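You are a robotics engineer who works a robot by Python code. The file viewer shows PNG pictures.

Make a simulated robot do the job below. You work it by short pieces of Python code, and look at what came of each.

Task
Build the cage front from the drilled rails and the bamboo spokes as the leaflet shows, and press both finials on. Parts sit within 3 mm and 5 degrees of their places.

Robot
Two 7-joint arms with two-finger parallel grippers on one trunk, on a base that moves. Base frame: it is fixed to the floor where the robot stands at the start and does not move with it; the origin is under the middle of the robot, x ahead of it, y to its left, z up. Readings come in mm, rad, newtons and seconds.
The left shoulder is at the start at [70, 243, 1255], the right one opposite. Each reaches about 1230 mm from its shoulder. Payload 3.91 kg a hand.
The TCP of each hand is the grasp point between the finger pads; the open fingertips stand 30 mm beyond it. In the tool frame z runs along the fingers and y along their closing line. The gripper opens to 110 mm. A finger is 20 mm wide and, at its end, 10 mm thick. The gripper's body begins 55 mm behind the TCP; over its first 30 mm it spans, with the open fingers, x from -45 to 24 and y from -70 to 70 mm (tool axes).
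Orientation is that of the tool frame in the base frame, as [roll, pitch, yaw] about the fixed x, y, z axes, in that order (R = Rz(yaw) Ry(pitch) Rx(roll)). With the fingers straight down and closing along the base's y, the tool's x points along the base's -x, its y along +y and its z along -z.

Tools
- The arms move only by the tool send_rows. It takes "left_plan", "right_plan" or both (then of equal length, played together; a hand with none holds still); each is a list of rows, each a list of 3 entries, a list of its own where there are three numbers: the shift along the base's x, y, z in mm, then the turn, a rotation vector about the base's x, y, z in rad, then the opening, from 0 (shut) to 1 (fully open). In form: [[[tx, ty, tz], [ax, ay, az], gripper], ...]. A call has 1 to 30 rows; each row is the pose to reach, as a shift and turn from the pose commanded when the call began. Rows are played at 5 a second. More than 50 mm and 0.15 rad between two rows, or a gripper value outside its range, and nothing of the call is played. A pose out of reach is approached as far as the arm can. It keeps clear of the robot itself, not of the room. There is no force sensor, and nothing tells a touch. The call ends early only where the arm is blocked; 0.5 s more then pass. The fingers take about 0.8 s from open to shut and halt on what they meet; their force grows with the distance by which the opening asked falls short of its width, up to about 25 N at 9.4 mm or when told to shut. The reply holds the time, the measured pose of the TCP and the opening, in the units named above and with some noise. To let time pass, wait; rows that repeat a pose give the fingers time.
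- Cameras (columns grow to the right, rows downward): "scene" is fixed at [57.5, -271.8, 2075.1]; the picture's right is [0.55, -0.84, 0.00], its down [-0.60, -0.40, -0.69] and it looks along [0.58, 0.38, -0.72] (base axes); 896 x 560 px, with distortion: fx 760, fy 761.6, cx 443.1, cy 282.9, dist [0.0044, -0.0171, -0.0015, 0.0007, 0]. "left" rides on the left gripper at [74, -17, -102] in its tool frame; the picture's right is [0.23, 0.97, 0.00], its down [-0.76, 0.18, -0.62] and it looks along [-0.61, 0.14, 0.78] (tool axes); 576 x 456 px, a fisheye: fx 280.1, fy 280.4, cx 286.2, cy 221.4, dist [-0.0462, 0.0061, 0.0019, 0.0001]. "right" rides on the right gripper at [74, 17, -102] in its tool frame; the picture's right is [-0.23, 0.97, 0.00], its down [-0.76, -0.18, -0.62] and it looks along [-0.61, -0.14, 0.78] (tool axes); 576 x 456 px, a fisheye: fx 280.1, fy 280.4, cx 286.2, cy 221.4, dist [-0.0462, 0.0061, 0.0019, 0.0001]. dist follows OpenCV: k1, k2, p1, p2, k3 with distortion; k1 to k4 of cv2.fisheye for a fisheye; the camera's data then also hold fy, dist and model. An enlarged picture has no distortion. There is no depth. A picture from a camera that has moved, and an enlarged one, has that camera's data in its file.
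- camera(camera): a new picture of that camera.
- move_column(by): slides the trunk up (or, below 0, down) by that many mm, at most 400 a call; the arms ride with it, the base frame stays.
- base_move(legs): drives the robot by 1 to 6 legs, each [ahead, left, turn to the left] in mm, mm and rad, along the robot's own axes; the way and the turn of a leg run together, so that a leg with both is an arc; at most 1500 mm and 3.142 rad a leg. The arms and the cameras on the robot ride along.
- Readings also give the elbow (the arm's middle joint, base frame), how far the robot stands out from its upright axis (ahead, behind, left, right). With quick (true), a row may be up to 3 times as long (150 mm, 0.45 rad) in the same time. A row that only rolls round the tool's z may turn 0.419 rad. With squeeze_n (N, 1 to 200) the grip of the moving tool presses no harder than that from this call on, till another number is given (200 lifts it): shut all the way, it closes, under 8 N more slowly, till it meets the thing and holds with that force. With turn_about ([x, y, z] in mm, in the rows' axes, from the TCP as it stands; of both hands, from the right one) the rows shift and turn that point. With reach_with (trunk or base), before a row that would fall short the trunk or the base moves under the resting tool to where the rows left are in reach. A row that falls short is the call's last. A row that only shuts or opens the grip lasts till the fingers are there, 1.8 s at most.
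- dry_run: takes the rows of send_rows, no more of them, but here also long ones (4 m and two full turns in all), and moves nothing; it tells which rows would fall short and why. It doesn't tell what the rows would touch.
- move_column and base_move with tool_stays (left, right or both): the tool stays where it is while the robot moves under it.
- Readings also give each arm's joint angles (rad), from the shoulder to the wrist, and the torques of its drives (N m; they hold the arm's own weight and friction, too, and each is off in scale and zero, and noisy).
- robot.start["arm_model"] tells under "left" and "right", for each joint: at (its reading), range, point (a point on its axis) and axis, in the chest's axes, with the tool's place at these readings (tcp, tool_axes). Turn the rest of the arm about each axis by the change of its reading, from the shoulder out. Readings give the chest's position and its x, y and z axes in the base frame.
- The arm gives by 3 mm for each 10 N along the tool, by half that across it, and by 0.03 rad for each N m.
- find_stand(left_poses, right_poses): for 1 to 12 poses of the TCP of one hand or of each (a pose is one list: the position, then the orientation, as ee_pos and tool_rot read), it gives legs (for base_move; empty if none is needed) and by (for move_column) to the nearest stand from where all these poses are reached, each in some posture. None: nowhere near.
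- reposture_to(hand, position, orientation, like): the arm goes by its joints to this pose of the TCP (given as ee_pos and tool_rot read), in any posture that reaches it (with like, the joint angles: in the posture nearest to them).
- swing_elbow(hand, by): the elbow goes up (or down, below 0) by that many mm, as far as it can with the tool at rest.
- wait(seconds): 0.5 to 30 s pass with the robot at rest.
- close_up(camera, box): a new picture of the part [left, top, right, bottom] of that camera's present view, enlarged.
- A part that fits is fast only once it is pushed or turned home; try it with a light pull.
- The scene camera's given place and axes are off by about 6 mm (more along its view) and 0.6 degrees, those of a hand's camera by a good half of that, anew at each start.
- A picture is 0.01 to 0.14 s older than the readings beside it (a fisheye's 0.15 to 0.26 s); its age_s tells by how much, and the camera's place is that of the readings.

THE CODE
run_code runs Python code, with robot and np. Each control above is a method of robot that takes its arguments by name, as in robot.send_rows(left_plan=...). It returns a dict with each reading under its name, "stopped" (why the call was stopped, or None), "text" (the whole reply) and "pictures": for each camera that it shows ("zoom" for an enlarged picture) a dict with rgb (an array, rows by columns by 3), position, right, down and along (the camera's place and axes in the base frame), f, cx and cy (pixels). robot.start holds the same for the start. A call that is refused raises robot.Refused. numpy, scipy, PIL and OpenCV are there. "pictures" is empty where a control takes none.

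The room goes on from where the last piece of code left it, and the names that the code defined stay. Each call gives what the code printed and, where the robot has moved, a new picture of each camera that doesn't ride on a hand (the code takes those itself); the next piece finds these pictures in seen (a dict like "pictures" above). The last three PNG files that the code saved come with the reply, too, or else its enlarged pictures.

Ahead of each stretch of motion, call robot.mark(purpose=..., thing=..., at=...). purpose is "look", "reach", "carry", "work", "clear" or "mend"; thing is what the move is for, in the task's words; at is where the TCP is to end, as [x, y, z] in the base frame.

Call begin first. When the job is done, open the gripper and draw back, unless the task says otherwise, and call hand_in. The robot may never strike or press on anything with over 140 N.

Request:
begin()

```text
The code runs in /workdir/runs/start0.
time_s: 0.0
left_ee_pos: [676.6, 457.0, 1247.4]
left_tool_rot: [-3.14, 0.001, -3.141]
left_width: 110.1
left_joint angles: [-0.428, 2.15, 0.469, 1.916, 2.054, -1.372, 0.555]
left_joint torques: [29.21, 27.46, 13.2, -10.35, 0.54, 0.67, 0.2]
left_elbow: [228.5, 687.1, 1522.2]
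right_ee_pos: [627.6, -130.1, 1227.5]
right_tool_rot: [-3.14, -0.001, -3.141]
right_width: 110.0
right_joint angles: [1.808, 0.796, -1.499, 2.101, -1.311, 1.691, -1.813]
right_joint torques: [39.83, -2.0, 16.49, -3.96, 0.13, -0.19, 0.16]
right_elbow: [465.5, -601.9, 1351.5]
trunk travel left (down, up): [-700.0, 240.0]
robot x, y, heading: [1.4, -0.6, -0.001]
stands out: [737.0, 270.0, 788.0, 682.0]
chest position: [9.4, 0.9, 1254.9]
chest axes: [[1.0, 0.0, -0.0082], [0.0, 1.0, -0.0015], [0.0082, 0.0015, 1.0]]
at 0 s; pictures: scene
```

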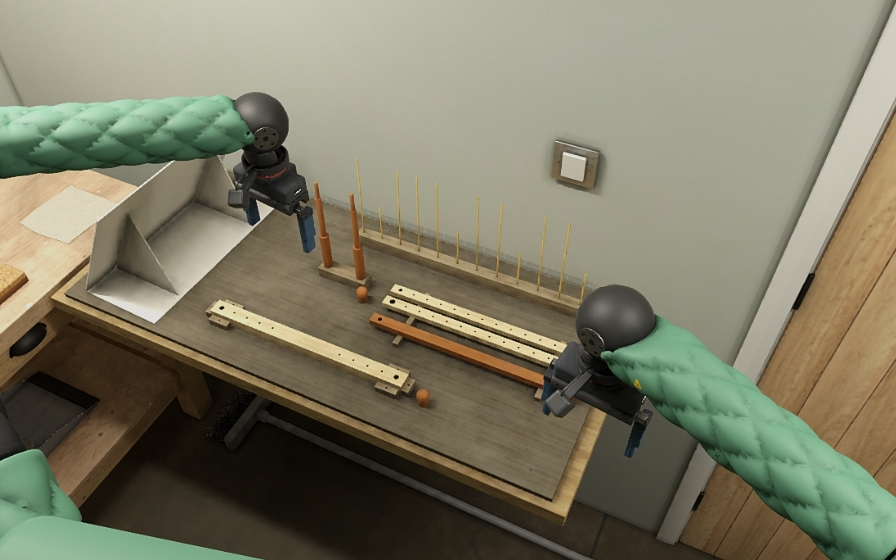

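```python
import json
from PIL import Image
print(robot.start.keys())
print({k:v for k,v in robot.start.items() if k not in('pictures',)})
for c in ['left','right']:
    r=robot.camera(camera=c)
    p=r['pictures'][c]
    Image.fromarray(p['rgb']).save(f'{c}.png')
    print({k:v for k,v in p.items() if k!='rgb'})
r=robot.close_up(camera='scene',box=[180,140,620,440])
p=r['pictures']['zoom']
Image.fromarray(p['rgb']).save('z.png')
print({k:v for k,v in p.items() if k!='rgb'}, p['rgb'].shape)
```

```text
dict_keys(['stopped', 'text', 'time_s', 'left_ee_pos', 'left_tool_rot', 'left_width', 'left_joint angles', 'left_joint torques', 'left_elbow', 'right_ee_pos', 'right_tool_rot', 'right_width', 'right_joint angles', 'right_joint torques', 'right_elbow', 'trunk travel left (down, up)', 'robot x, y, heading', 'stands out', 'chest position', 'chest axes', 'pictures', 'arm_model'])
{'stopped': None, 'text': 'time_s: 0.0\nleft_ee_pos: [676.6, 457.0, 1247.4]\nleft_tool_rot: [-3.14, 0.001, -3.141]\nleft_width: 110.1\nleft_joint angles: [-0.428, 2.15, 0.469, 1.916, 2.054, -1.372, 0.555]\nleft_joint torques: [29.21, 27.46, 13.2, -10.35, 0.54, 0.67, 0.2]\nleft_elbow: [228.5, 687.1, 1522.2]\nright_ee_pos: [627.6, -130.1, 1227.5]\nright_tool_rot: [-3.14, -0.001, -3.141]\nright_width: 110.0\nright_joint angles: [1.808, 0.796, -1.499, 2.101, -1.311, 1.691, -1.813]\nright_joint torques: [39.83, -2.0, 16.49, -3.96, 0.13, -0.19, 0.16]\nright_elbow: [465.5, -601.9, 1351.5]\ntrunk travel left (down, up): [-700.0, 240.0]\nrobot x, y, heading: [1.4, -0.6, -0.001]\nstands out: [737.0, 270.0, 788.0, 682.0]\nchest position: [9.4, 0.9, 1254.9]\nchest axes: [[1.0, 0.0, -0.0082], [0.0, 1.0, -0.0015], [0.0082, 0.0015, 1.0]]', 'time_s': 0.0, 'left_ee_pos': [676.6, 457.0, 1247.4], 'left_tool_rot': [-3.14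, 0.001, -3.141], 'left_width': 110.1, 'left_joint angles': [-0.428, 2.15, 0.469, 1.916, 2.054, -1.372, 0.555], 'left_joint torques': [29.21, 27.46, 13.2, -10.35, 0.54, 0.67, 0.2], 'left_elbow': [228.5, 687.1, 1522.2], 'right_ee_pos': [627.6, -130.1, 1227.5], 'right_tool_rot': [-3.14, -0.001, -3.141], 'right_width': 110.0, 'right_joint angles': [1.808, 0.796, -1.499, 2.101, -1.311, 1.691, -1.813], 'right_joint torques': [39.83, -2.0, 16.49, -3.96, 0.13, -0.19, 0.16], 'right_elbow': [465.5, -601.9, 1351.5], 'trunk travel left (down, up)': [-700.0, 240.0], 'robot x, y, heading': [1.4, -0.6, -0.001], 'stands out': [737.0, 270.0, 788.0, 682.0], 'chest position': [9.4, 0.9, 1254.9], 'chest axes': [[1.0, 0.0, -0.0082], [0.0, 1.0, -0.0015], [0.0082, 0.0015, 1.0]], 'arm_model': {'left': {'at': [-0.42743, 2.14955, 0.46949, 1.91567, 2.05373, -1.37131, 0.55467], 'range': [[-1.15192, 2.96706], [-0.40143, 2.56563], [-2.56563, 2.56563], [0.03491, 2.51327], [-2.86234, 2.86234], [-2.00713, 2.00713], [-3.00197, 3.00197]], 'point': [[59.6, 154.0, 1.5], [59.6, 240.6, 1.6], [95.8, 376.3, 82.9], [216.0, 683.8, 271.8], [369.5, 627.5, 259.4], [653.5, 452.5, 196.4], [654.4, 452.6, 141.4]], 'axis': [[0.0, -1.0, -0.0015], [0.9134, 0.0006, -0.407], [-0.2226, -0.8364, -0.5009], [0.1094, 0.4891, -0.8654], [-0.8365, 0.5156, 0.1857], [-0.5264, -0.8502, -0.0103], [-0.0162, -0.0021, 0.9999]], 'slides': [False, False, False, False, False, False, False], 'tcp': [656.5, 452.9, 6.4], 'tool_axes': [[-0.9999, -0.0001, -0.0162], [-0.0002, 1.0, 0.0021], [0.0162, 0.0021, -0.9999]]}, 'right': {'at': [1.80868, 0.7957, -1.49871, 2.10138, -1.31004, 1.6907, -1.81427], 'range': [[-1.15192, 2.96706], [-0.40143, 2.56563], [-2.56563, 2.56563], [0.03491, 2.51327], [-2.86234, 2.86234], [-2.00713, 2.00713], [-3.00197, 3.00197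]], 'point': [[59.6, -157.8, 1.0], [59.6, -244.4, 0.9], [169.8, -360.3, 28.4], [451.7, -605.0, 101.6], [524.0, -460.9, 131.6], [604.6, -133.9, 174.1], [605.5, -133.8, 119.1]], 'axis': [[0.0, -1.0, -0.0015], [0.2437, 0.0015, -0.9698], [0.6786, -0.7146, 0.1695], [-0.2929, -0.0518, 0.9547], [0.2376, 0.9633, 0.1251], [-0.9704, 0.2412, -0.0146], [0.0155, 0.0018, -0.9999]], 'slides': [False, False, False, False, False, False, False], 'tcp': [607.6, -133.5, -15.9], 'tool_axes': [[-0.9999, 0.0002, -0.0155], [0.0001, 1.0, 0.0018], [0.0155, 0.0018, -0.9999]]}}}
{'position': array([ 602.6,  439.2, 1349.8]), 'right': array([-0.2281,  0.9736, -0.0017]), 'down': array([0.7619, 0.1796, 0.6223]), 'along': array([ 0.6062,  0.1407, -0.7828]), 'f': 280.1, 'cx': 286.2, 'cy': 221.4, 'fy': 280.4, 'dist': array([-0.0462,  0.0061,  0.0019,  0.0001]), 'model': 'fisheye', 'age_s': 0.193}
{'position': array([ 555.5, -110.8, 1331.4]), 'right': array([2.268e-01, 9.739e-01, 2.000e-04]), 'down': array([ 0.7611, -0.1774,  0.624 ]), 'along': array([ 0.6077, -0.1413, -0.7815]), 'f': 280.1, 'cx': 286.2, 'cy': 221.4, 'fy': 280.4, 'dist': array([-0.0462,  0.0061,  0.0019,  0.0001]), 'model': 'fisheye', 'age_s': 0.252}
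{'position': array([  57.5, -271.8, 2075.1]), 'right': array([ 0.5496, -0.8354,  0.    ]), 'down': array([-0.6039, -0.3973, -0.691 ]), 'along': array([ 0.5773,  0.3798, -0.7229]), 'f': 1429.0, 'cx': 529.3, 'cy': 267.7, 'age_s': 0.073} (563, 896, 3)
at 0 s; pictures: left.png, right.png, z.png
```

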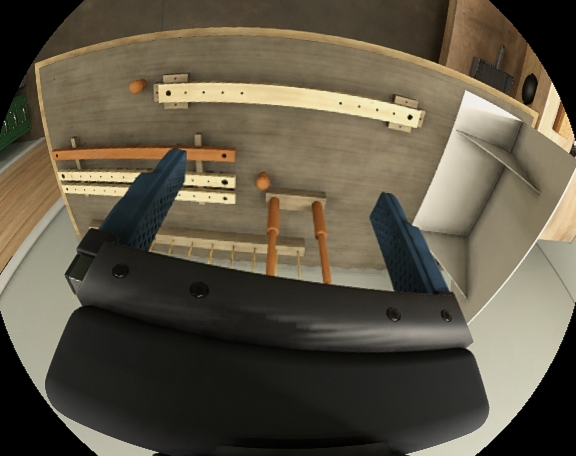

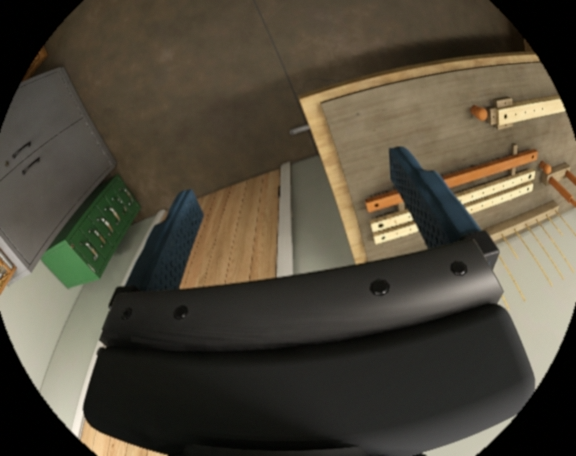

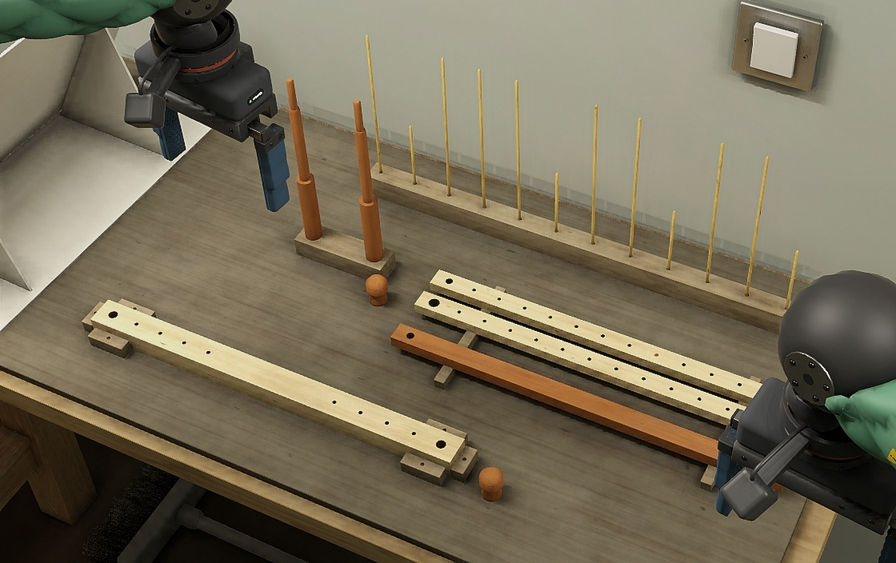

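```python
def zoom(cam,box,name):
    r=robot.close_up(camera=cam,box=box)
    p=r['pictures']['zoom']
    Image.fromarray(p['rgb']).save(name+'.png')
    return p
zoom('scene',[0,120,300,340],'a')
zoom('left',[380,60,576,330],'b')
zoom('scene',[0,150,150,260],'c')
```

```text
at 0 s; pictures: a.png, b.png, c.png
```

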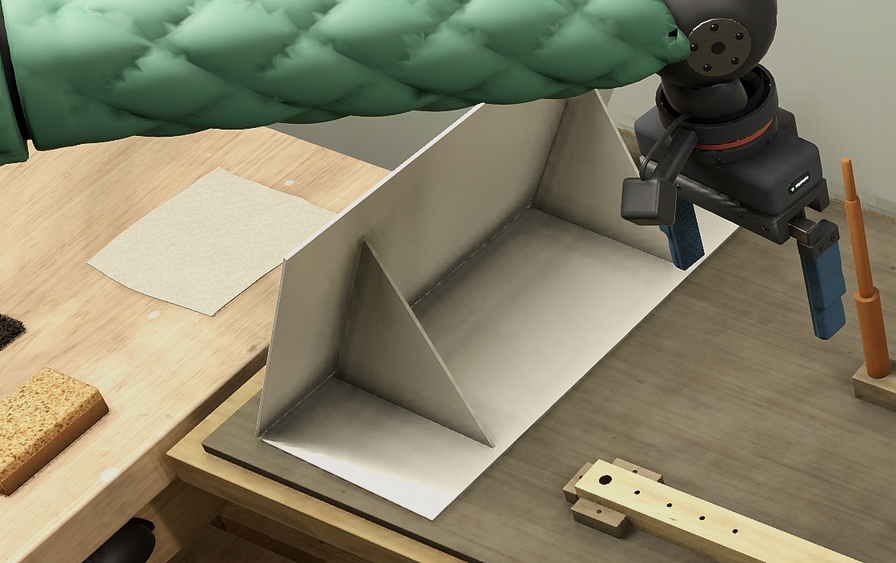

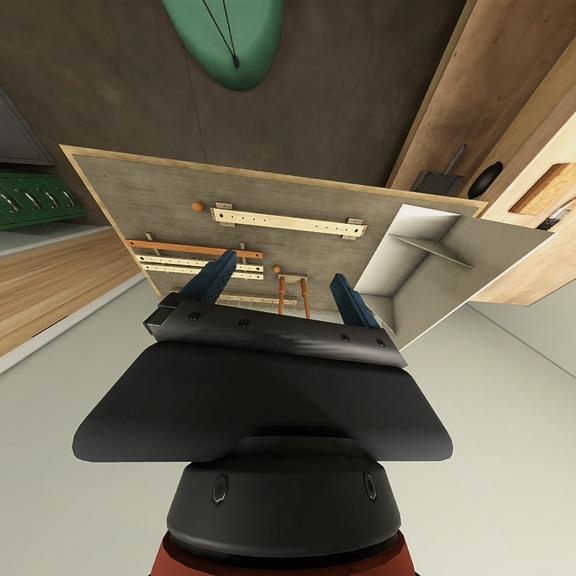

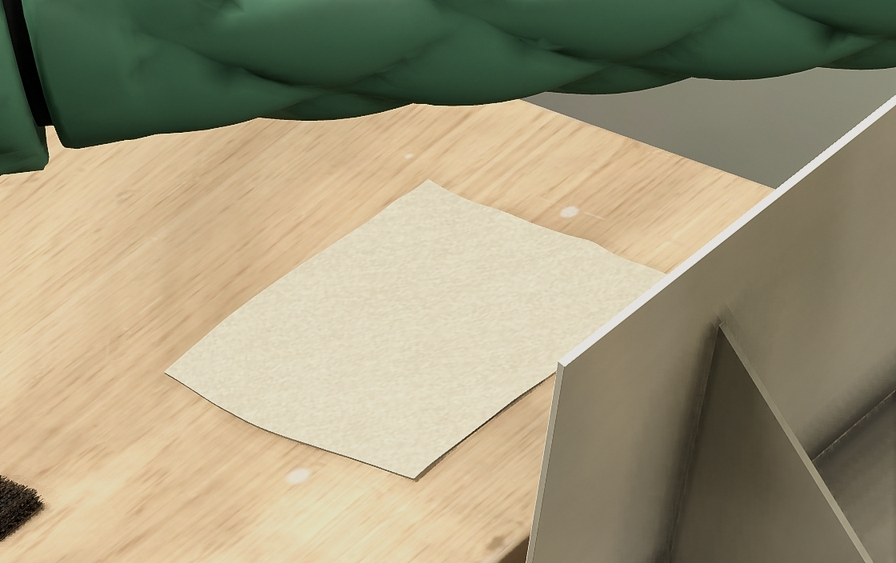

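```python
import cv2
from scipy.spatial.transform import Rotation as Rot
def ray(p,uv):
    uv=np.array(uv,float).reshape(1,1,2)
    K=np.array([[p['f'],0,p['cx']],[0,p.get('fy',p['f']),p['cy']],[0,0,1]])
    if p.get('model')=='fisheye':
        x=(uv[0,0,0]-K[0,2])/K[0,0]; y=(uv[0,0,1]-K[1,2])/K[1,1]
        td=np.hypot(x,y); k=p['dist']; t=td
        for _ in range(20):
            t=td/(1+k[0]*t**2+k[1]*t**4+k[2]*t**6+k[3]*t**8)
        s=np.sin(t)/max(td,1e-12)
        d=np.array([x*s,y*s,np.cos(t)])
    elif 'dist' in p:
        n=cv2.undistortPoints(uv,K,np.array(p['dist']))[0,0]; d=np.array([n[0],n[1],1])
    else:
        d=np.array([(uv[0,0,0]-K[0,2])/K[0,0],(uv[0,0,1]-K[1,2])/K[1,1],1])
    w=d[0]*np.array(p['right'])+d[1]*np.array(p['down'])+d[2]*np.array(p['along'])
    return np.array(p['position'],float),w/np.linalg.norm(w)
def proj(p,X):
    X=np.atleast_2d(np.array(X,float))-p['position']
    c=np.stack([X@p['right'],X@p['down'],X@p['along']],1)
    fx=p['f'];fy=p.get('fy',fx)
    if p.get('model')=='fisheye':
        r=np.hypot(c[:,0],c[:,1]);t=np.arctan2(r,c[:,2]);k=p['dist']
        td=t*(1+k[0]*t**2+k[1]*t**4+k[2]*t**6+k[3]*t**8)
        out=np.stack([p['cx']+fx*td*c[:,0]/r,p['cy']+fy*td*c[:,1]/r],1)
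    elif 'dist' in p:
        K=np.array([[fx,0,p['cx']],[0,fy,p['cy']],[0,0,1]])
        out=cv2.projectPoints(c,np.zeros(3),np.zeros(3),K,np.array(p['dist']))[0][:,0]
    else:
        out=np.stack([p['cx']+fx*c[:,0]/c[:,2],p['cy']+fy*c[:,1]/c[:,2]],1)
    return out[0] if len(out)==1 else out
def tri(*obs):
    A=np.zeros((3,3));b=np.zeros(3);rs=[ray(p,uv) for p,uv in obs]
    for o,d in rs:
        M=np.eye(3)-np.outer(d,d);A+=M;b+=M@o
    X=np.linalg.solve(A,b)
    return X.round(1),[round(float(np.linalg.norm(np.cross(X-o,d))),1) for o,d in rs]
def atz(p,uv,z):
    o,d=ray(p,uv);return (o+d*(z-o[2])/d[2]).round(1)
def cam(c,name=None):
    p=robot.camera(camera=c)['pictures'][c]
    if name: Image.fromarray(p['rgb']).save(name+'.png')
    return p
np.set_printoptions(suppress=True,precision=2,linewidth=160)
S0=cam('scene');L0=cam('left');R0=cam('right')
print({k:v for k,v in S0.items() if k!='rgb'})
print('hole L',tri((S0,(221.5,308)),(L0,(408,117))))
print('hole R',tri((S0,(396,377)),(L0,(168.5,93))))
print('stand base corner',tri((S0,(154,321)),(L0,(465,91))))
print('stand base corner2',tri((S0,(86,291)),(L0,(523,123))))
print('table corner',tri((S0,(567,520)),(L0,(35,64)),(R0,(301,96))))
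A=zoom('scene',[0,120,300,340],'a')
print({k:v for k,v in A.items() if k!='rgb'})
Lz=zoom('left',[130,60,430,290],'b')
print({k:v for k,v in Lz.items() if k!='rgb'},Lz['rgb'].shape)
```

```text
{'position': array([  57.5, -271.8, 2075.1]), 'right': array([ 0.55, -0.84,  0.  ]), 'down': array([-0.6 , -0.4 , -0.69]), 'along': array([ 0.58,  0.38, -0.72]), 'f': 760.0, 'cx': 443.1, 'cy': 282.9, 'fy': 761.6, 'dist': array([ 0.  , -0.02, -0.  ,  0.  ,  0.  ]), 'model': 'radial', 'age_s': 0.073}
hole L (array([667.5, 660.9, 931.7]), [3.0, 3.0])
hole R (array([721.2, 272.1, 926.3]), [2.0, 2.0])
stand base corner (array([578.4, 768.9, 906.6]), [3.7, 3.7])
stand base corner2 (array([563.6, 973.5, 890.5]), [0.4, 0.4])
table corner (array([ 663.2, -114.8,  880.5]), [5.7, 0.5, 5.3])
{'position': array([  57.5, -271.8, 2075.1]), 'right': array([ 0.55, -0.84,  0.  ]), 'down': array([-0.6 , -0.4 , -0.69]), 'along': array([ 0.58,  0.38, -0.72]), 'f': 1947.0, 'cx': 1172.4, 'cy': 415.9, 'age_s': 0.073}
{'position': array([ 602.6,  439.2, 1349.8]), 'right': array([-0.23,  0.97, -0.  ]), 'down': array([0.76, 0.18, 0.62]), 'along': array([ 0.61,  0.14, -0.78]), 'f': 403.7, 'cx': 303.6, 'cy': 386.8, 'age_s': 0.193} (576, 576, 3)
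at 0 s; pictures: a.png, b.png
```

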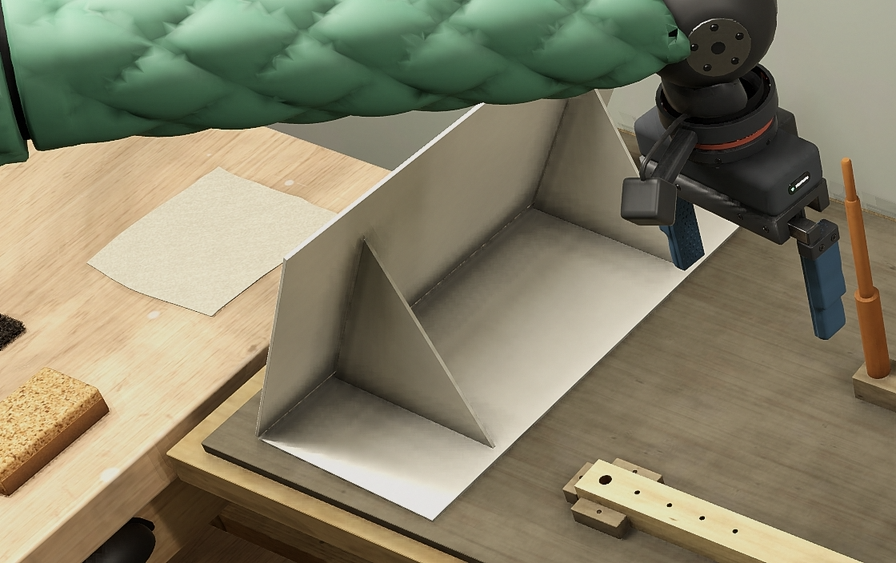

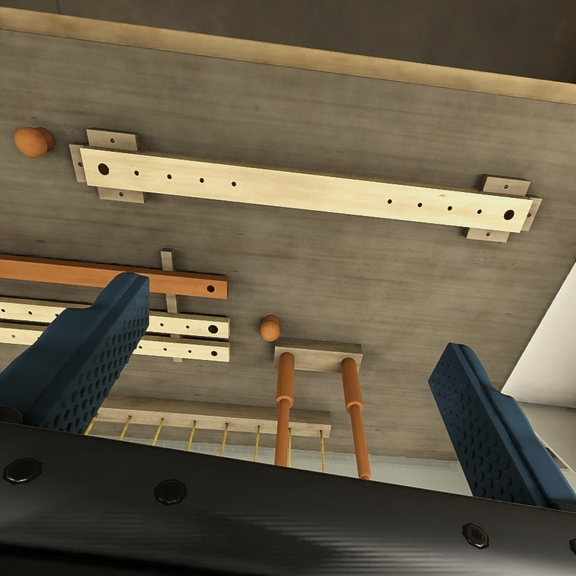

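```python
for nm,uv in dict(b1=(433,520),b2=(259,438),g1=(493,447),g2=(338,373),g3=(531,206)).items(): print(nm,atz(A,uv,903))
o,d=ray(A,(285,259))
for z in (1100,1130,1160,1200): print(z,atz(A,(285,259),z),atz(A,(485,104),z))
print('top corner', tri((S0,(95.5,222)),(L0,(574,165))))
for z in (850,900,950): print('side bench',z,[atz(S0,uv,z) for uv in [(0,335),(60,287),(137,187),(90,170),(10,180)]])
print('wall', atz(S0,(325,205),900), atz(S0,(600,305),900))
print('mat', atz(S0,(68,293),900), atz(S0,(553,497),900))
print('posts', atz(S0,(327,266),920),atz(S0,(360,278),920))
print('spoke rack', atz(S0,(364,232),920),atz(S0,(581,303),920))
print('finials', atz(S0,(362,299),900),atz(S0,(423,403),900))
```

```text
b1 [576.2 770.7 903. ]
b2 [558.9 958.8 903. ]
g1 [657.8 790.1 903. ]
g2 [645.6 964.7 903. ]
g3 [891.5 989.7 903. ]
1100 [ 606.2  886.5 1100. ] [ 822.   904.3 1100. ]
1130 [ 589.3  850.9 1130. ] [ 798.5  868.1 1130. ]
1160 [ 572.5  815.2 1160. ] [ 775.   831.9 1160. ]
1200 [ 550.   767.7 1200. ] [ 743.6  783.7 1200. ]
top corner (array([ 580.1,  838.3, 1139.8]), [1.1, 1.1])
side bench 850 [array([ 398.6, 1064.2,  850. ]), array([ 557.2, 1074.9,  850. ]), array([ 889.1, 1204.1,  850. ]), array([ 869. , 1360.3,  850. ]), array([ 728.7, 1498.4,  850. ])]
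side bench 900 [array([ 384.7, 1009.7,  900. ]), array([ 536.8, 1020. ,  900. ]), array([ 855.1, 1143.8,  900. ]), array([ 835.9, 1293.6,  900. ]), array([ 701.3, 1426.1,  900. ])]
side bench 950 [array([370.7, 955.2, 950. ]), array([516.4, 965. , 950. ]), array([ 821.2, 1083.6,  950. ]), array([ 802.8, 1227. ,  950. ]), array([ 673.9, 1353.9,  950. ])]
wall [1054.9  719.4  900. ] [1122.1   38.   900. ]
mat [534.9 991.2 900. ] [681.1 -83.2 900. ]
posts [884.7 570.9 920. ] [895.2 489.8 920. ]
spoke rack [1014.1  570.2  920. ] [1087.7   67.6  920. ]
finials [863.5 462.  900. ] [717.8 207.4 900. ]
at 0 s; pictures: none, as the robot has not moved
```

```python
RD=np.diag([-1.,1,-1])
def Rt(yaw,tilt=0,roll=0):
    return Rot.from_euler('z',yaw,degrees=True).as_matrix()@Rot.from_euler('y',-tilt,degrees=True).as_matrix()@RD@Rot.from_euler('z',roll,degrees=True).as_matrix()
def Rof(r,h): return Rot.from_euler('xyz',r[h+'_tool_rot']).as_matrix()
CMD={h:[np.array(robot.start[h+'_ee_pos'],float),Rof(robot.start,h),1.0] for h in('left','right')}
last=robot.start
def plan(h,wps,step=45,astep=0.13,ease=True,rnd=0):
    """wps: list of (pos,R or None,grip or None[,step]); returns list of absolute poses"""
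    p,R,g=CMD[h]; dense=[(p.copy(),R.copy(),g,0.)]; 
    for w in wps:
        p2=np.array(w[0],float); R2=R if w[1] is None else w[1]; g2=g if w[2] is None else w[2]
        st=w[3] if len(w)>3 else step
        rv=Rot.from_matrix(R2@R.T).as_rotvec()
        T=max(np.linalg.norm(p2-p)/st,np.linalg.norm(rv)/astep,1e-3)
        n=max(2,int(T*20))
        t0=dense[-1][3]
        for i in range(1,n+1):
            s=i/n; dense.append((p+(p2-p)*s,Rot.from_rotvec(rv*s).as_matrix()@R,g+(g2-g)*s,t0+T*s))
        p,R,g=p2,R2,g2
    ts=np.array([d[3] for d in dense]);T=ts[-1]
    if ease and T>2.5:
        N=int(np.ceil(T+1)); w=np.ones(N); w[0]=w[-1]=0.5
    else:
        N=max(1,int(np.ceil(T-1e-6))); w=np.ones(N)
    tt=np.cumsum(w)/w.sum()*T
    out=[]
    for t in tt:
        i=min(max(np.searchsorted(ts,t),1),len(ts)-1); a,b=dense[i-1],dense[i]; s=np.clip((t-a[3])/(b[3]-a[3]),0,1)
        out.append((a[0]+(b[0]-a[0])*s,Rot.from_rotvec(Rot.from_matrix(b[1]@a[1].T).as_rotvec()*s).as_matrix()@a[1],a[2]+(b[2]-a[2])*s))
    out[-1]=(p,R,g)
    return out
def rows(h,poses):
    p,R,g=CMD[h]
    return [[(q-p).tolist(),Rot.from_matrix(Q@R.T).as_rotvec().tolist(),float(np.clip(gg,0,1))] for q,Q,gg in poses]
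def report(r,h):
    e=Rot.from_matrix(Rof(r,h)@CMD[h][1].T).as_rotvec()
    print(h,'t',r['time_s'],'pos',r[h+'_ee_pos'],'err',np.array(r[h+'_ee_pos'])-CMD[h][0],'rot err mrad',(e*1000).round(0),'w',r[h+'_width'],'stopped',r['stopped'])
def play(h,poses,**kw):
    global last
    for i in range(0,len(poses),30):
        ch=poses[i:i+30]
        r=robot.send_rows(**{h+'_plan':rows(h,ch)},**kw); last=r
        CMD[h]=[ch[-1][0].copy(),ch[-1][1].copy(),ch[-1][2]]
        if r['stopped']:
            report(r,h); print(r['text']); 
            CMD[h]=[np.array(r[h+'_ee_pos'],float),Rof(r,h),ch[-1][2]]
            raise RuntimeError('stopped')
    report(r,h); return r
def go(h,wps,step=45,astep=0.13,**kw): return play(h,plan(h,wps,step,astep),**kw)
def dry(h,wps,step=45):
    ps=plan(h,wps,step); 
    if len(ps)>30: ps=[ps[int(i)] for i in np.linspace(0,len(ps)-1,30).round()]
    r=robot.dry_run(**{h+'_plan':rows(h,ps)}); print(len(ps),r['text'])
CAMOFF={'left':(np.array([74,-17,-102.]),np.array([[0.2274,0.9738,0],[-0.7613,0.178,-0.6235],[-0.607,0.1418,0.782]]))}
def vcam(pos,R):
    o,M=CAMOFF['left']; q=dict(L0); q['position']=np.array(pos)+R@o; q['right'],q['down'],q['along']=[R@m for m in M]; return q
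corn=[(559,959,903),(990,1010,903),(580,840,1140),(1010,890,1140)]
P=np.array([660,960,1290.]);Rl=Rt(-70,20)
v=vcam(P,Rl);print(v['position'],proj(v,corn), 'wrist dist',np.linalg.norm(P-190*Rl[:,2]-[70,243,1255]))
dry('left',[(P,Rl,None)])
```

```text
[ 608.31 1052.31 1360.54] [[249.17 -21.69]
 [454.98  99.91]
 [172.59 118.14]
 [447.8  231.18]] wrist dist 986.5862607991696
13 every row is in reach
at 0 s; pictures: scene
```

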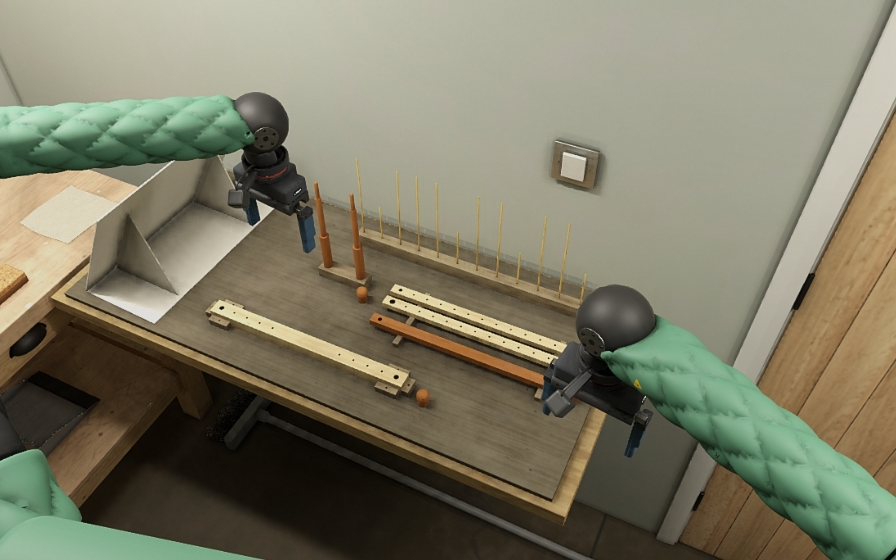

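```python
for P,Rl in [(np.array([660,1000,1280.]),Rt(-65,10)),(np.array([660,1010,1270.]),Rt(-65,12)),(np.array([670,1000,1260.]),Rt(-70,12))]:
    v=vcam(P,Rl);print(v['position'],proj(v,corn).round().tolist(), 'wrist dist',np.linalg.norm(P-190*Rl[:,2]-[70,243,1255]))
P,Rl=np.array([665,1005,1265.]),Rt(-68,12)
ps=plan('left',[(P,Rl,None)])
d=robot.dry_run(left_plan=rows('left',ps));print(d['text'])
if 'every row is in reach' in d['text']:
    robot.mark(purpose='look',thing='leaflet',at=P.tolist())
    play('left',ps)
    L1=cam('left','l')
```

```text
[ 606.31 1074.92 1367.6 ] [[230.0, 29.0], [421.0, 150.0], [148.0, 166.0], [410.0, 278.0]] wrist dist 998.0219878713508
[ 605.04 1087.64 1354.39] [[226.0, 28.0], [421.0, 150.0], [143.0, 172.0], [407.0, 280.0]] wrist dist 1006.7323298238098
[ 622.02 1082.13 1344.39] [[222.0, 27.0], [433.0, 139.0], [144.0, 178.0], [426.0, 275.0]] wrist dist 1005.4951139763253
every row is in reach
left t 3.3 pos [667.9, 1005.6, 1264.1] err [ 2.9  0.6 -0.9] rot err mrad [ 0. -2. -3.] w 110.1 stopped None
at 3 s; pictures: scene, l.png
```

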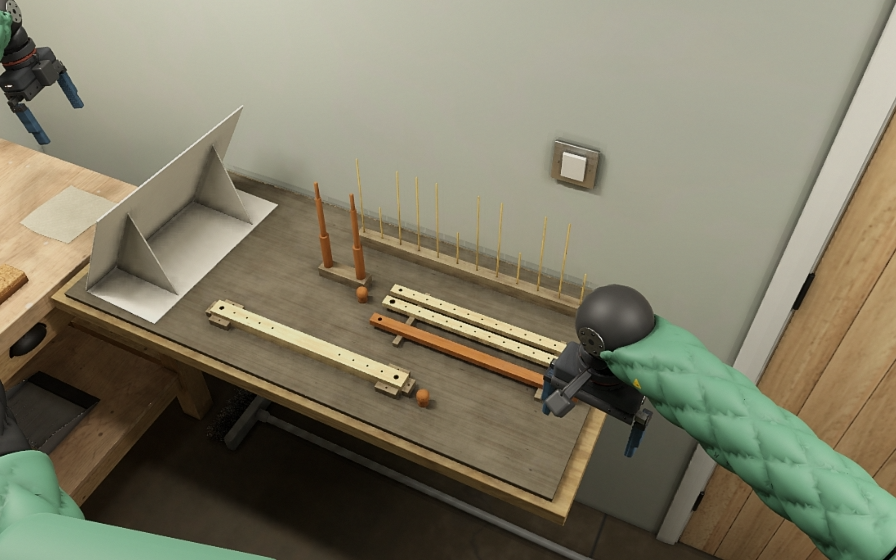

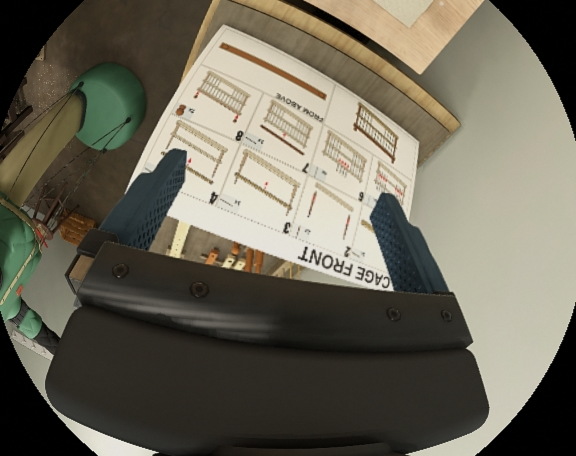

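```python
S1=cam('scene')
TL=tri((S1,(242,106)),(L1,(408,290)))
print(TL, tri((S1,(86,291)),(L1,(224,25))), atz(L1,(224,25),903),atz(L1,(419,140),903))
BL=atz(L1,(419,140),903);BR=atz(L1,(224,25),903);TR=np.array([580,838,1140.])
ex=(BR-BL)/np.linalg.norm(BR-BL);W=np.linalg.norm(BR-BL)
ey=BR-TR;ey-=ex*(ey@ex);H=np.linalg.norm(ey);ey/=H;O=BL-ey*H
print(W,H)
def rectify(pics,O,ex,ey,x0,x1,y0,y1,s):
    xs=np.arange(x0,x1,1/s);ys=np.arange(y0,y1,1/s)
    X,Y=np.meshgrid(xs,ys);Pp=O+X.reshape(-1,1)*ex+Y.reshape(-1,1)*ey
    out=np.zeros(X.shape+(3,),np.uint8)
    for p in pics:
        uv=proj(p,Pp).reshape(X.shape+(2,)).astype(np.float32)
        h,w=p['rgb'].shape[:2]
        m=(uv[...,0]>=1)&(uv[...,0]<w-2)&(uv[...,1]>=1)&(uv[...,1]<h-2)
        im=cv2.remap(p['rgb'],uv[...,0],uv[...,1],cv2.INTER_CUBIC)
        out[m]=im[m]
    return out
def zp(c,box): return robot.close_up(camera=c,box=[float(b) for b in box])['pictures']['zoom']
tiles=[L1]
for y in range(20,280,65):
    for x in range(120,420,75):
        tiles.append(zp('left',[x,y,x+96,y+76]))
print([round(t['f']) for t in tiles])
Image.fromarray(rectify(tiles,O,ex,ey,-15,W+15,-20,H+10,3)).save('leaf.png')
Image.fromarray(rectify(tiles,O,ex,ey,-10,W/2+10,-10,H*0.75,5.5)).save('leafL.png')
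Image.fromarray(rectify(tiles,O,ex,ey,W/2-10,W+10,-10,H*0.75,5.5)).save('leafR.png')
```

```text
(array([1000.2,  868.5, 1153.7]), [4.4, 4.4]) (array([559. , 962.8, 901.4]), [0.2, 0.2]) [559.  963.3 903. ] [ 969.2 1000.   903. ]
411.8384756187795 268.72851534344403
[280, 895, 1217, 1255, 959, 1118, 1458, 1481, 1181, 1271, 1573, 1594, 1330, 1274, 1575, 1596, 1332]
at 3 s; pictures: leaf.png, leafL.png, leafR.png
```

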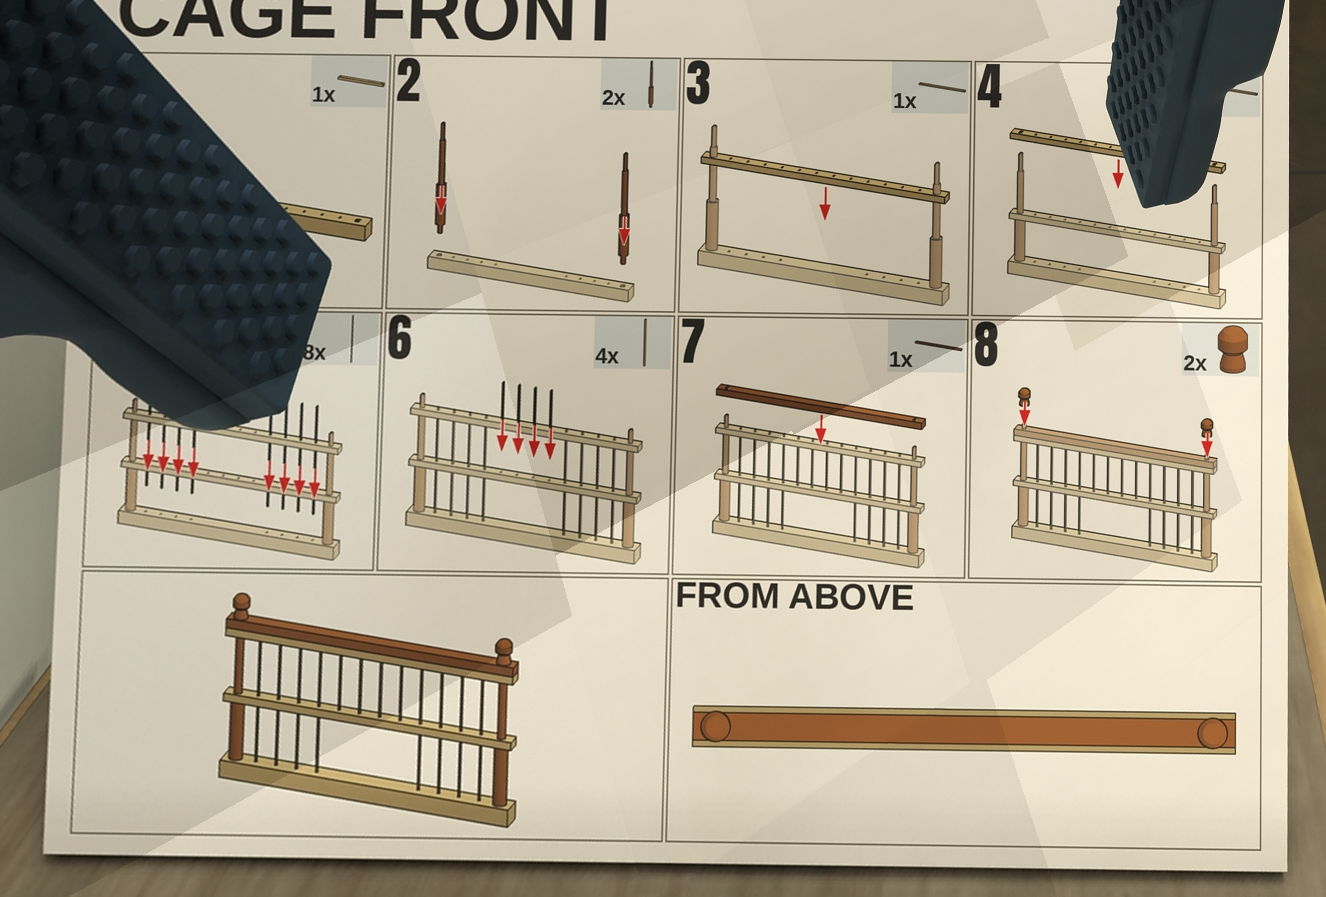

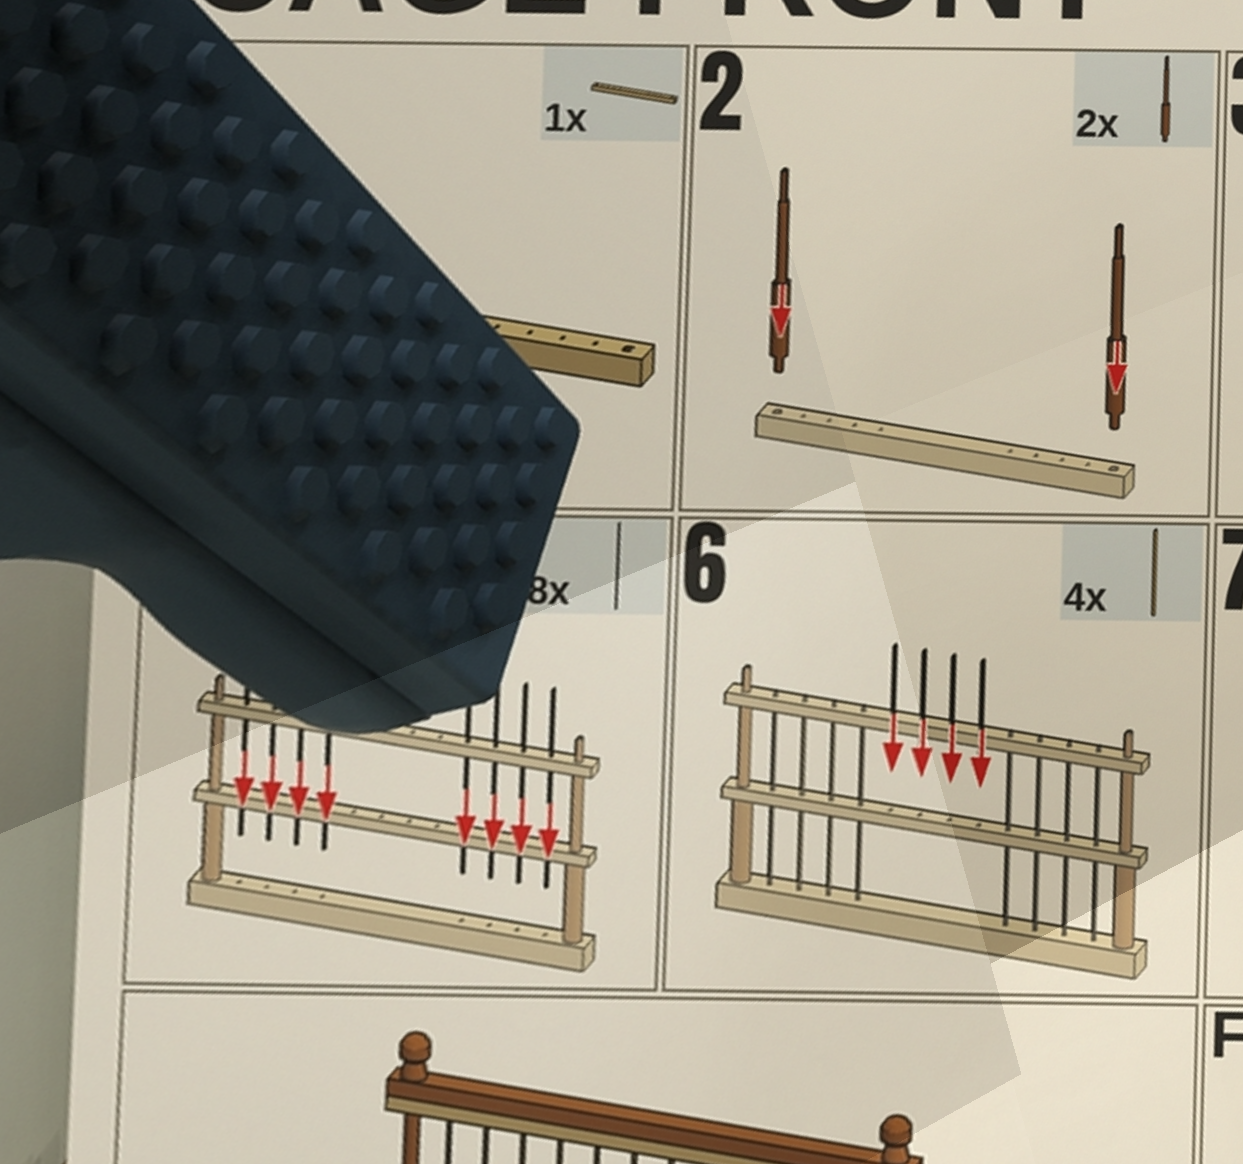

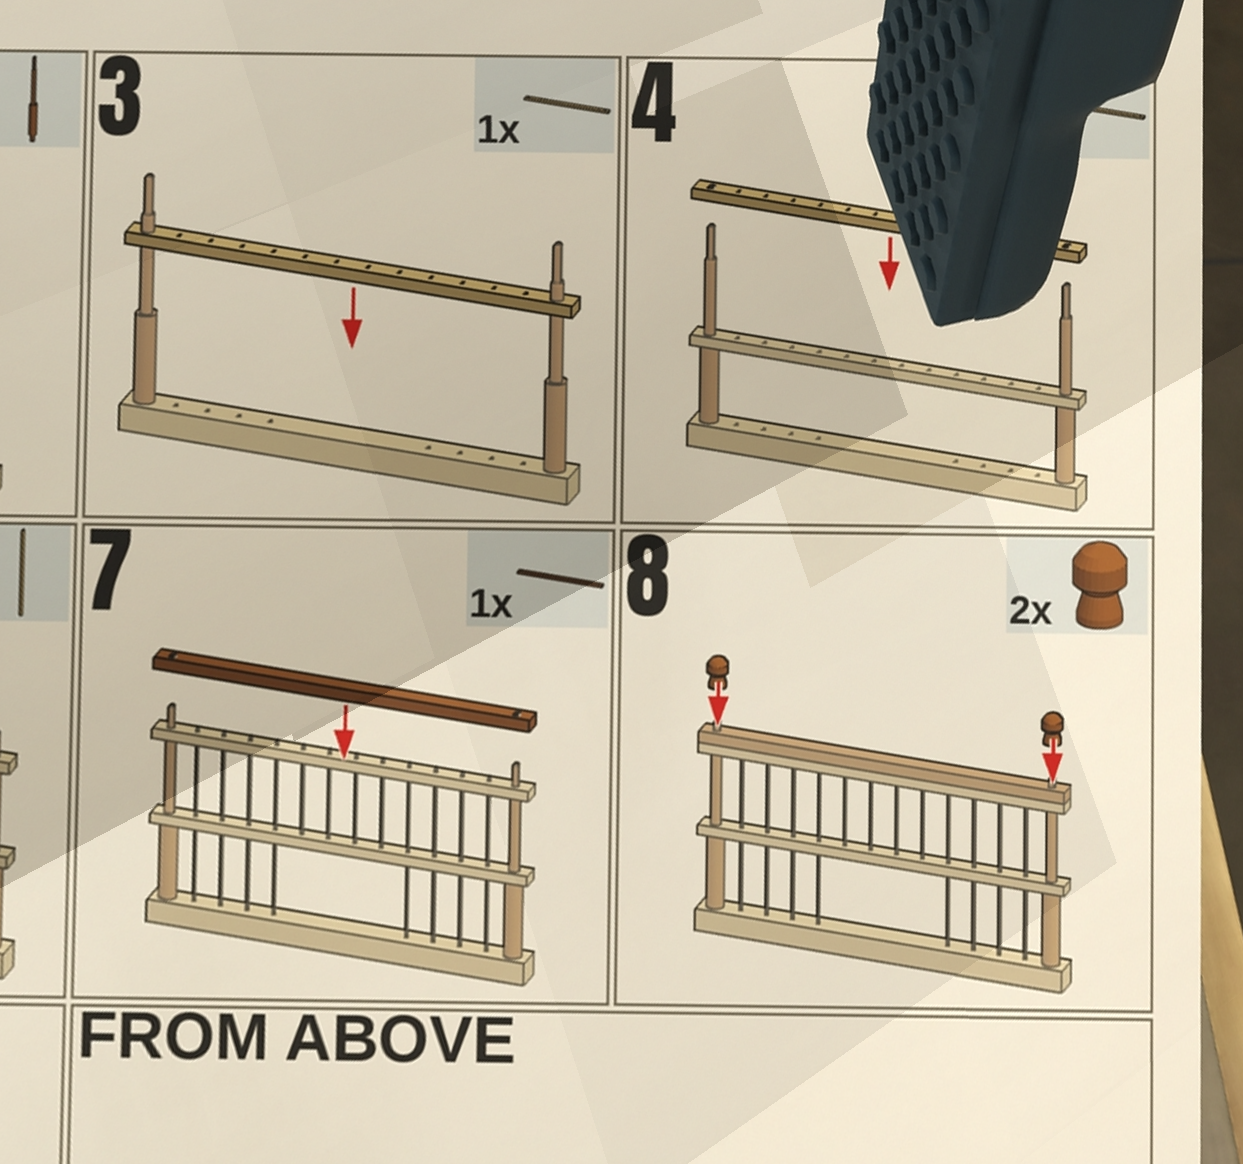

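```python
np.set_printoptions(suppress=True,precision=3,linewidth=160)
for i in range(5):
    r=robot.camera(camera='left');p=r['pictures']['left']
    print(r.get('left_ee_pos'),r.get('left_tool_rot'),p['position'],p['along'])
print(r['text'])
def zs(X,half=75,c='scene',base=None):
    b=base if base is not None else S1
    u,v=proj(b,X);h=half*(560/896 if c=='scene' else 456/576)
    H,W=b['rgb'].shape[:2]
    u=np.clip(u,half,W-half);v=np.clip(v,h,H-h)
    return zp(c,[u-half,v-h,u+half,v+h])
def save(p,n): Image.fromarray(p['rgb'] if isinstance(p,dict) else p).save(n+'.png')
Z1=zp('scene',[190,275,340,369]);Z2=zp('scene',[300,325,450,419]);Z3=zp('scene',[320,260,470,354])
save(Z1,'z1');save(Z2,'z2');save(Z3,'z3');print(Z1['f'])
```

```text
None None [ 615.9 1085.6 1347.4] [ 0.415 -0.65  -0.637]
None None [ 615.9 1085.6 1347.4] [ 0.415 -0.65  -0.637]
None None [ 615.9 1085.6 1347.4] [ 0.415 -0.65  -0.637]
None None [ 615.9 1085.6 1347.4] [ 0.415 -0.65  -0.637]
None None [ 615.9 1085.6 1347.4] [ 0.415 -0.65  -0.637]
taken
4535.7
at 3 s; pictures: z1.png, z2.png, z3.png
```

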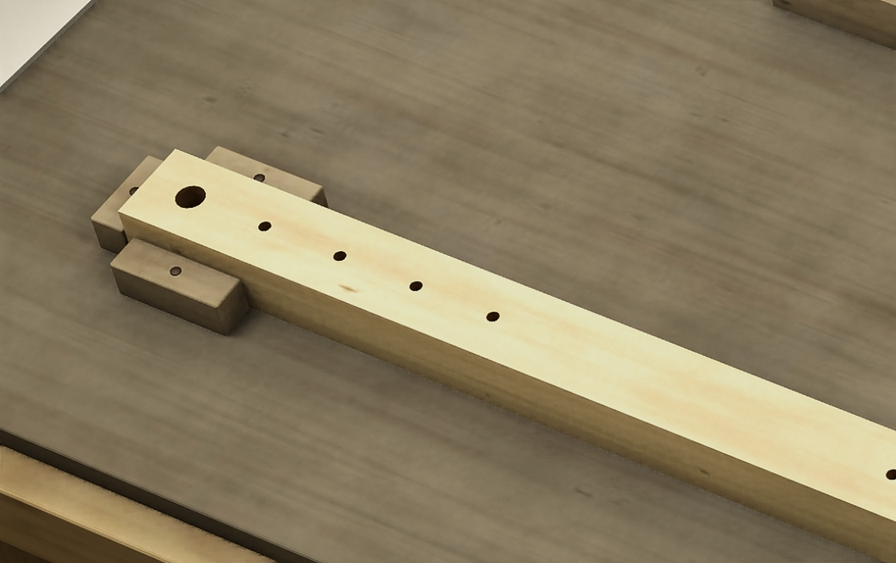

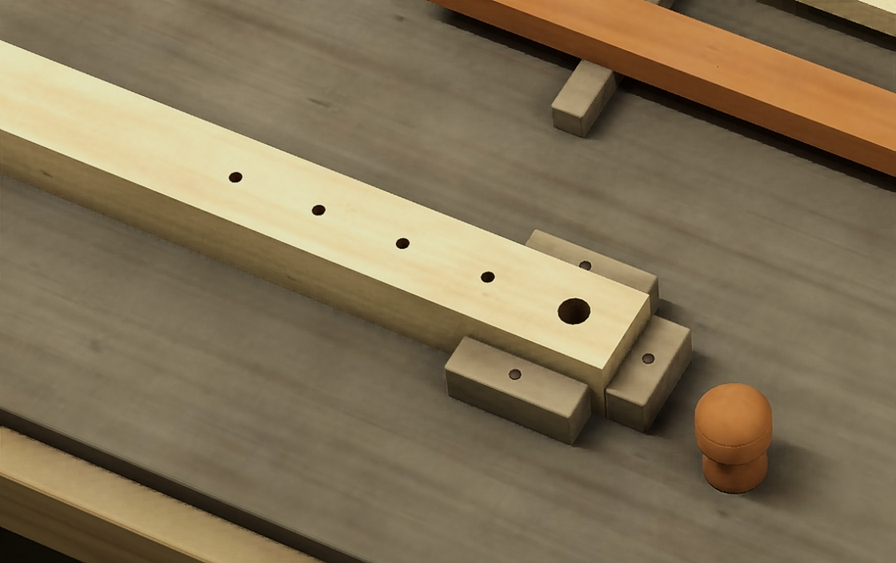

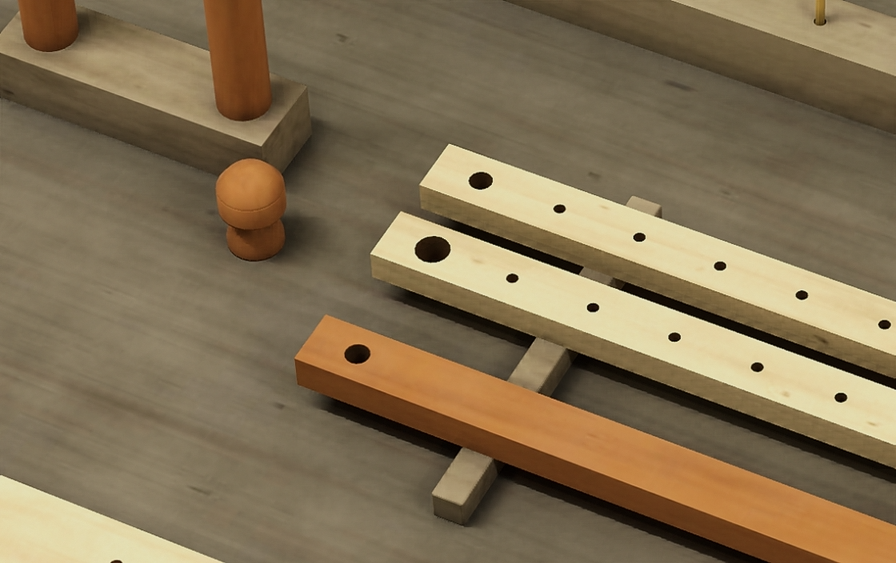

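```python
Z4=zp('scene',[255,172,445,291]);Z5=zp('scene',[340,150,530,269]);Z6=zp('scene',[440,190,630,309])
save(Z4,'z4');save(Z5,'z5');save(Z6,'z6')
STILES=[]
for y in range(140,400,70):
    for x in range(180,560,110):
        STILES.append(zp('scene',[x,y,x+150,y+94]))
print(len(STILES))
```

```text
16
at 3 s; pictures: z4.png, z5.png, z6.png
```

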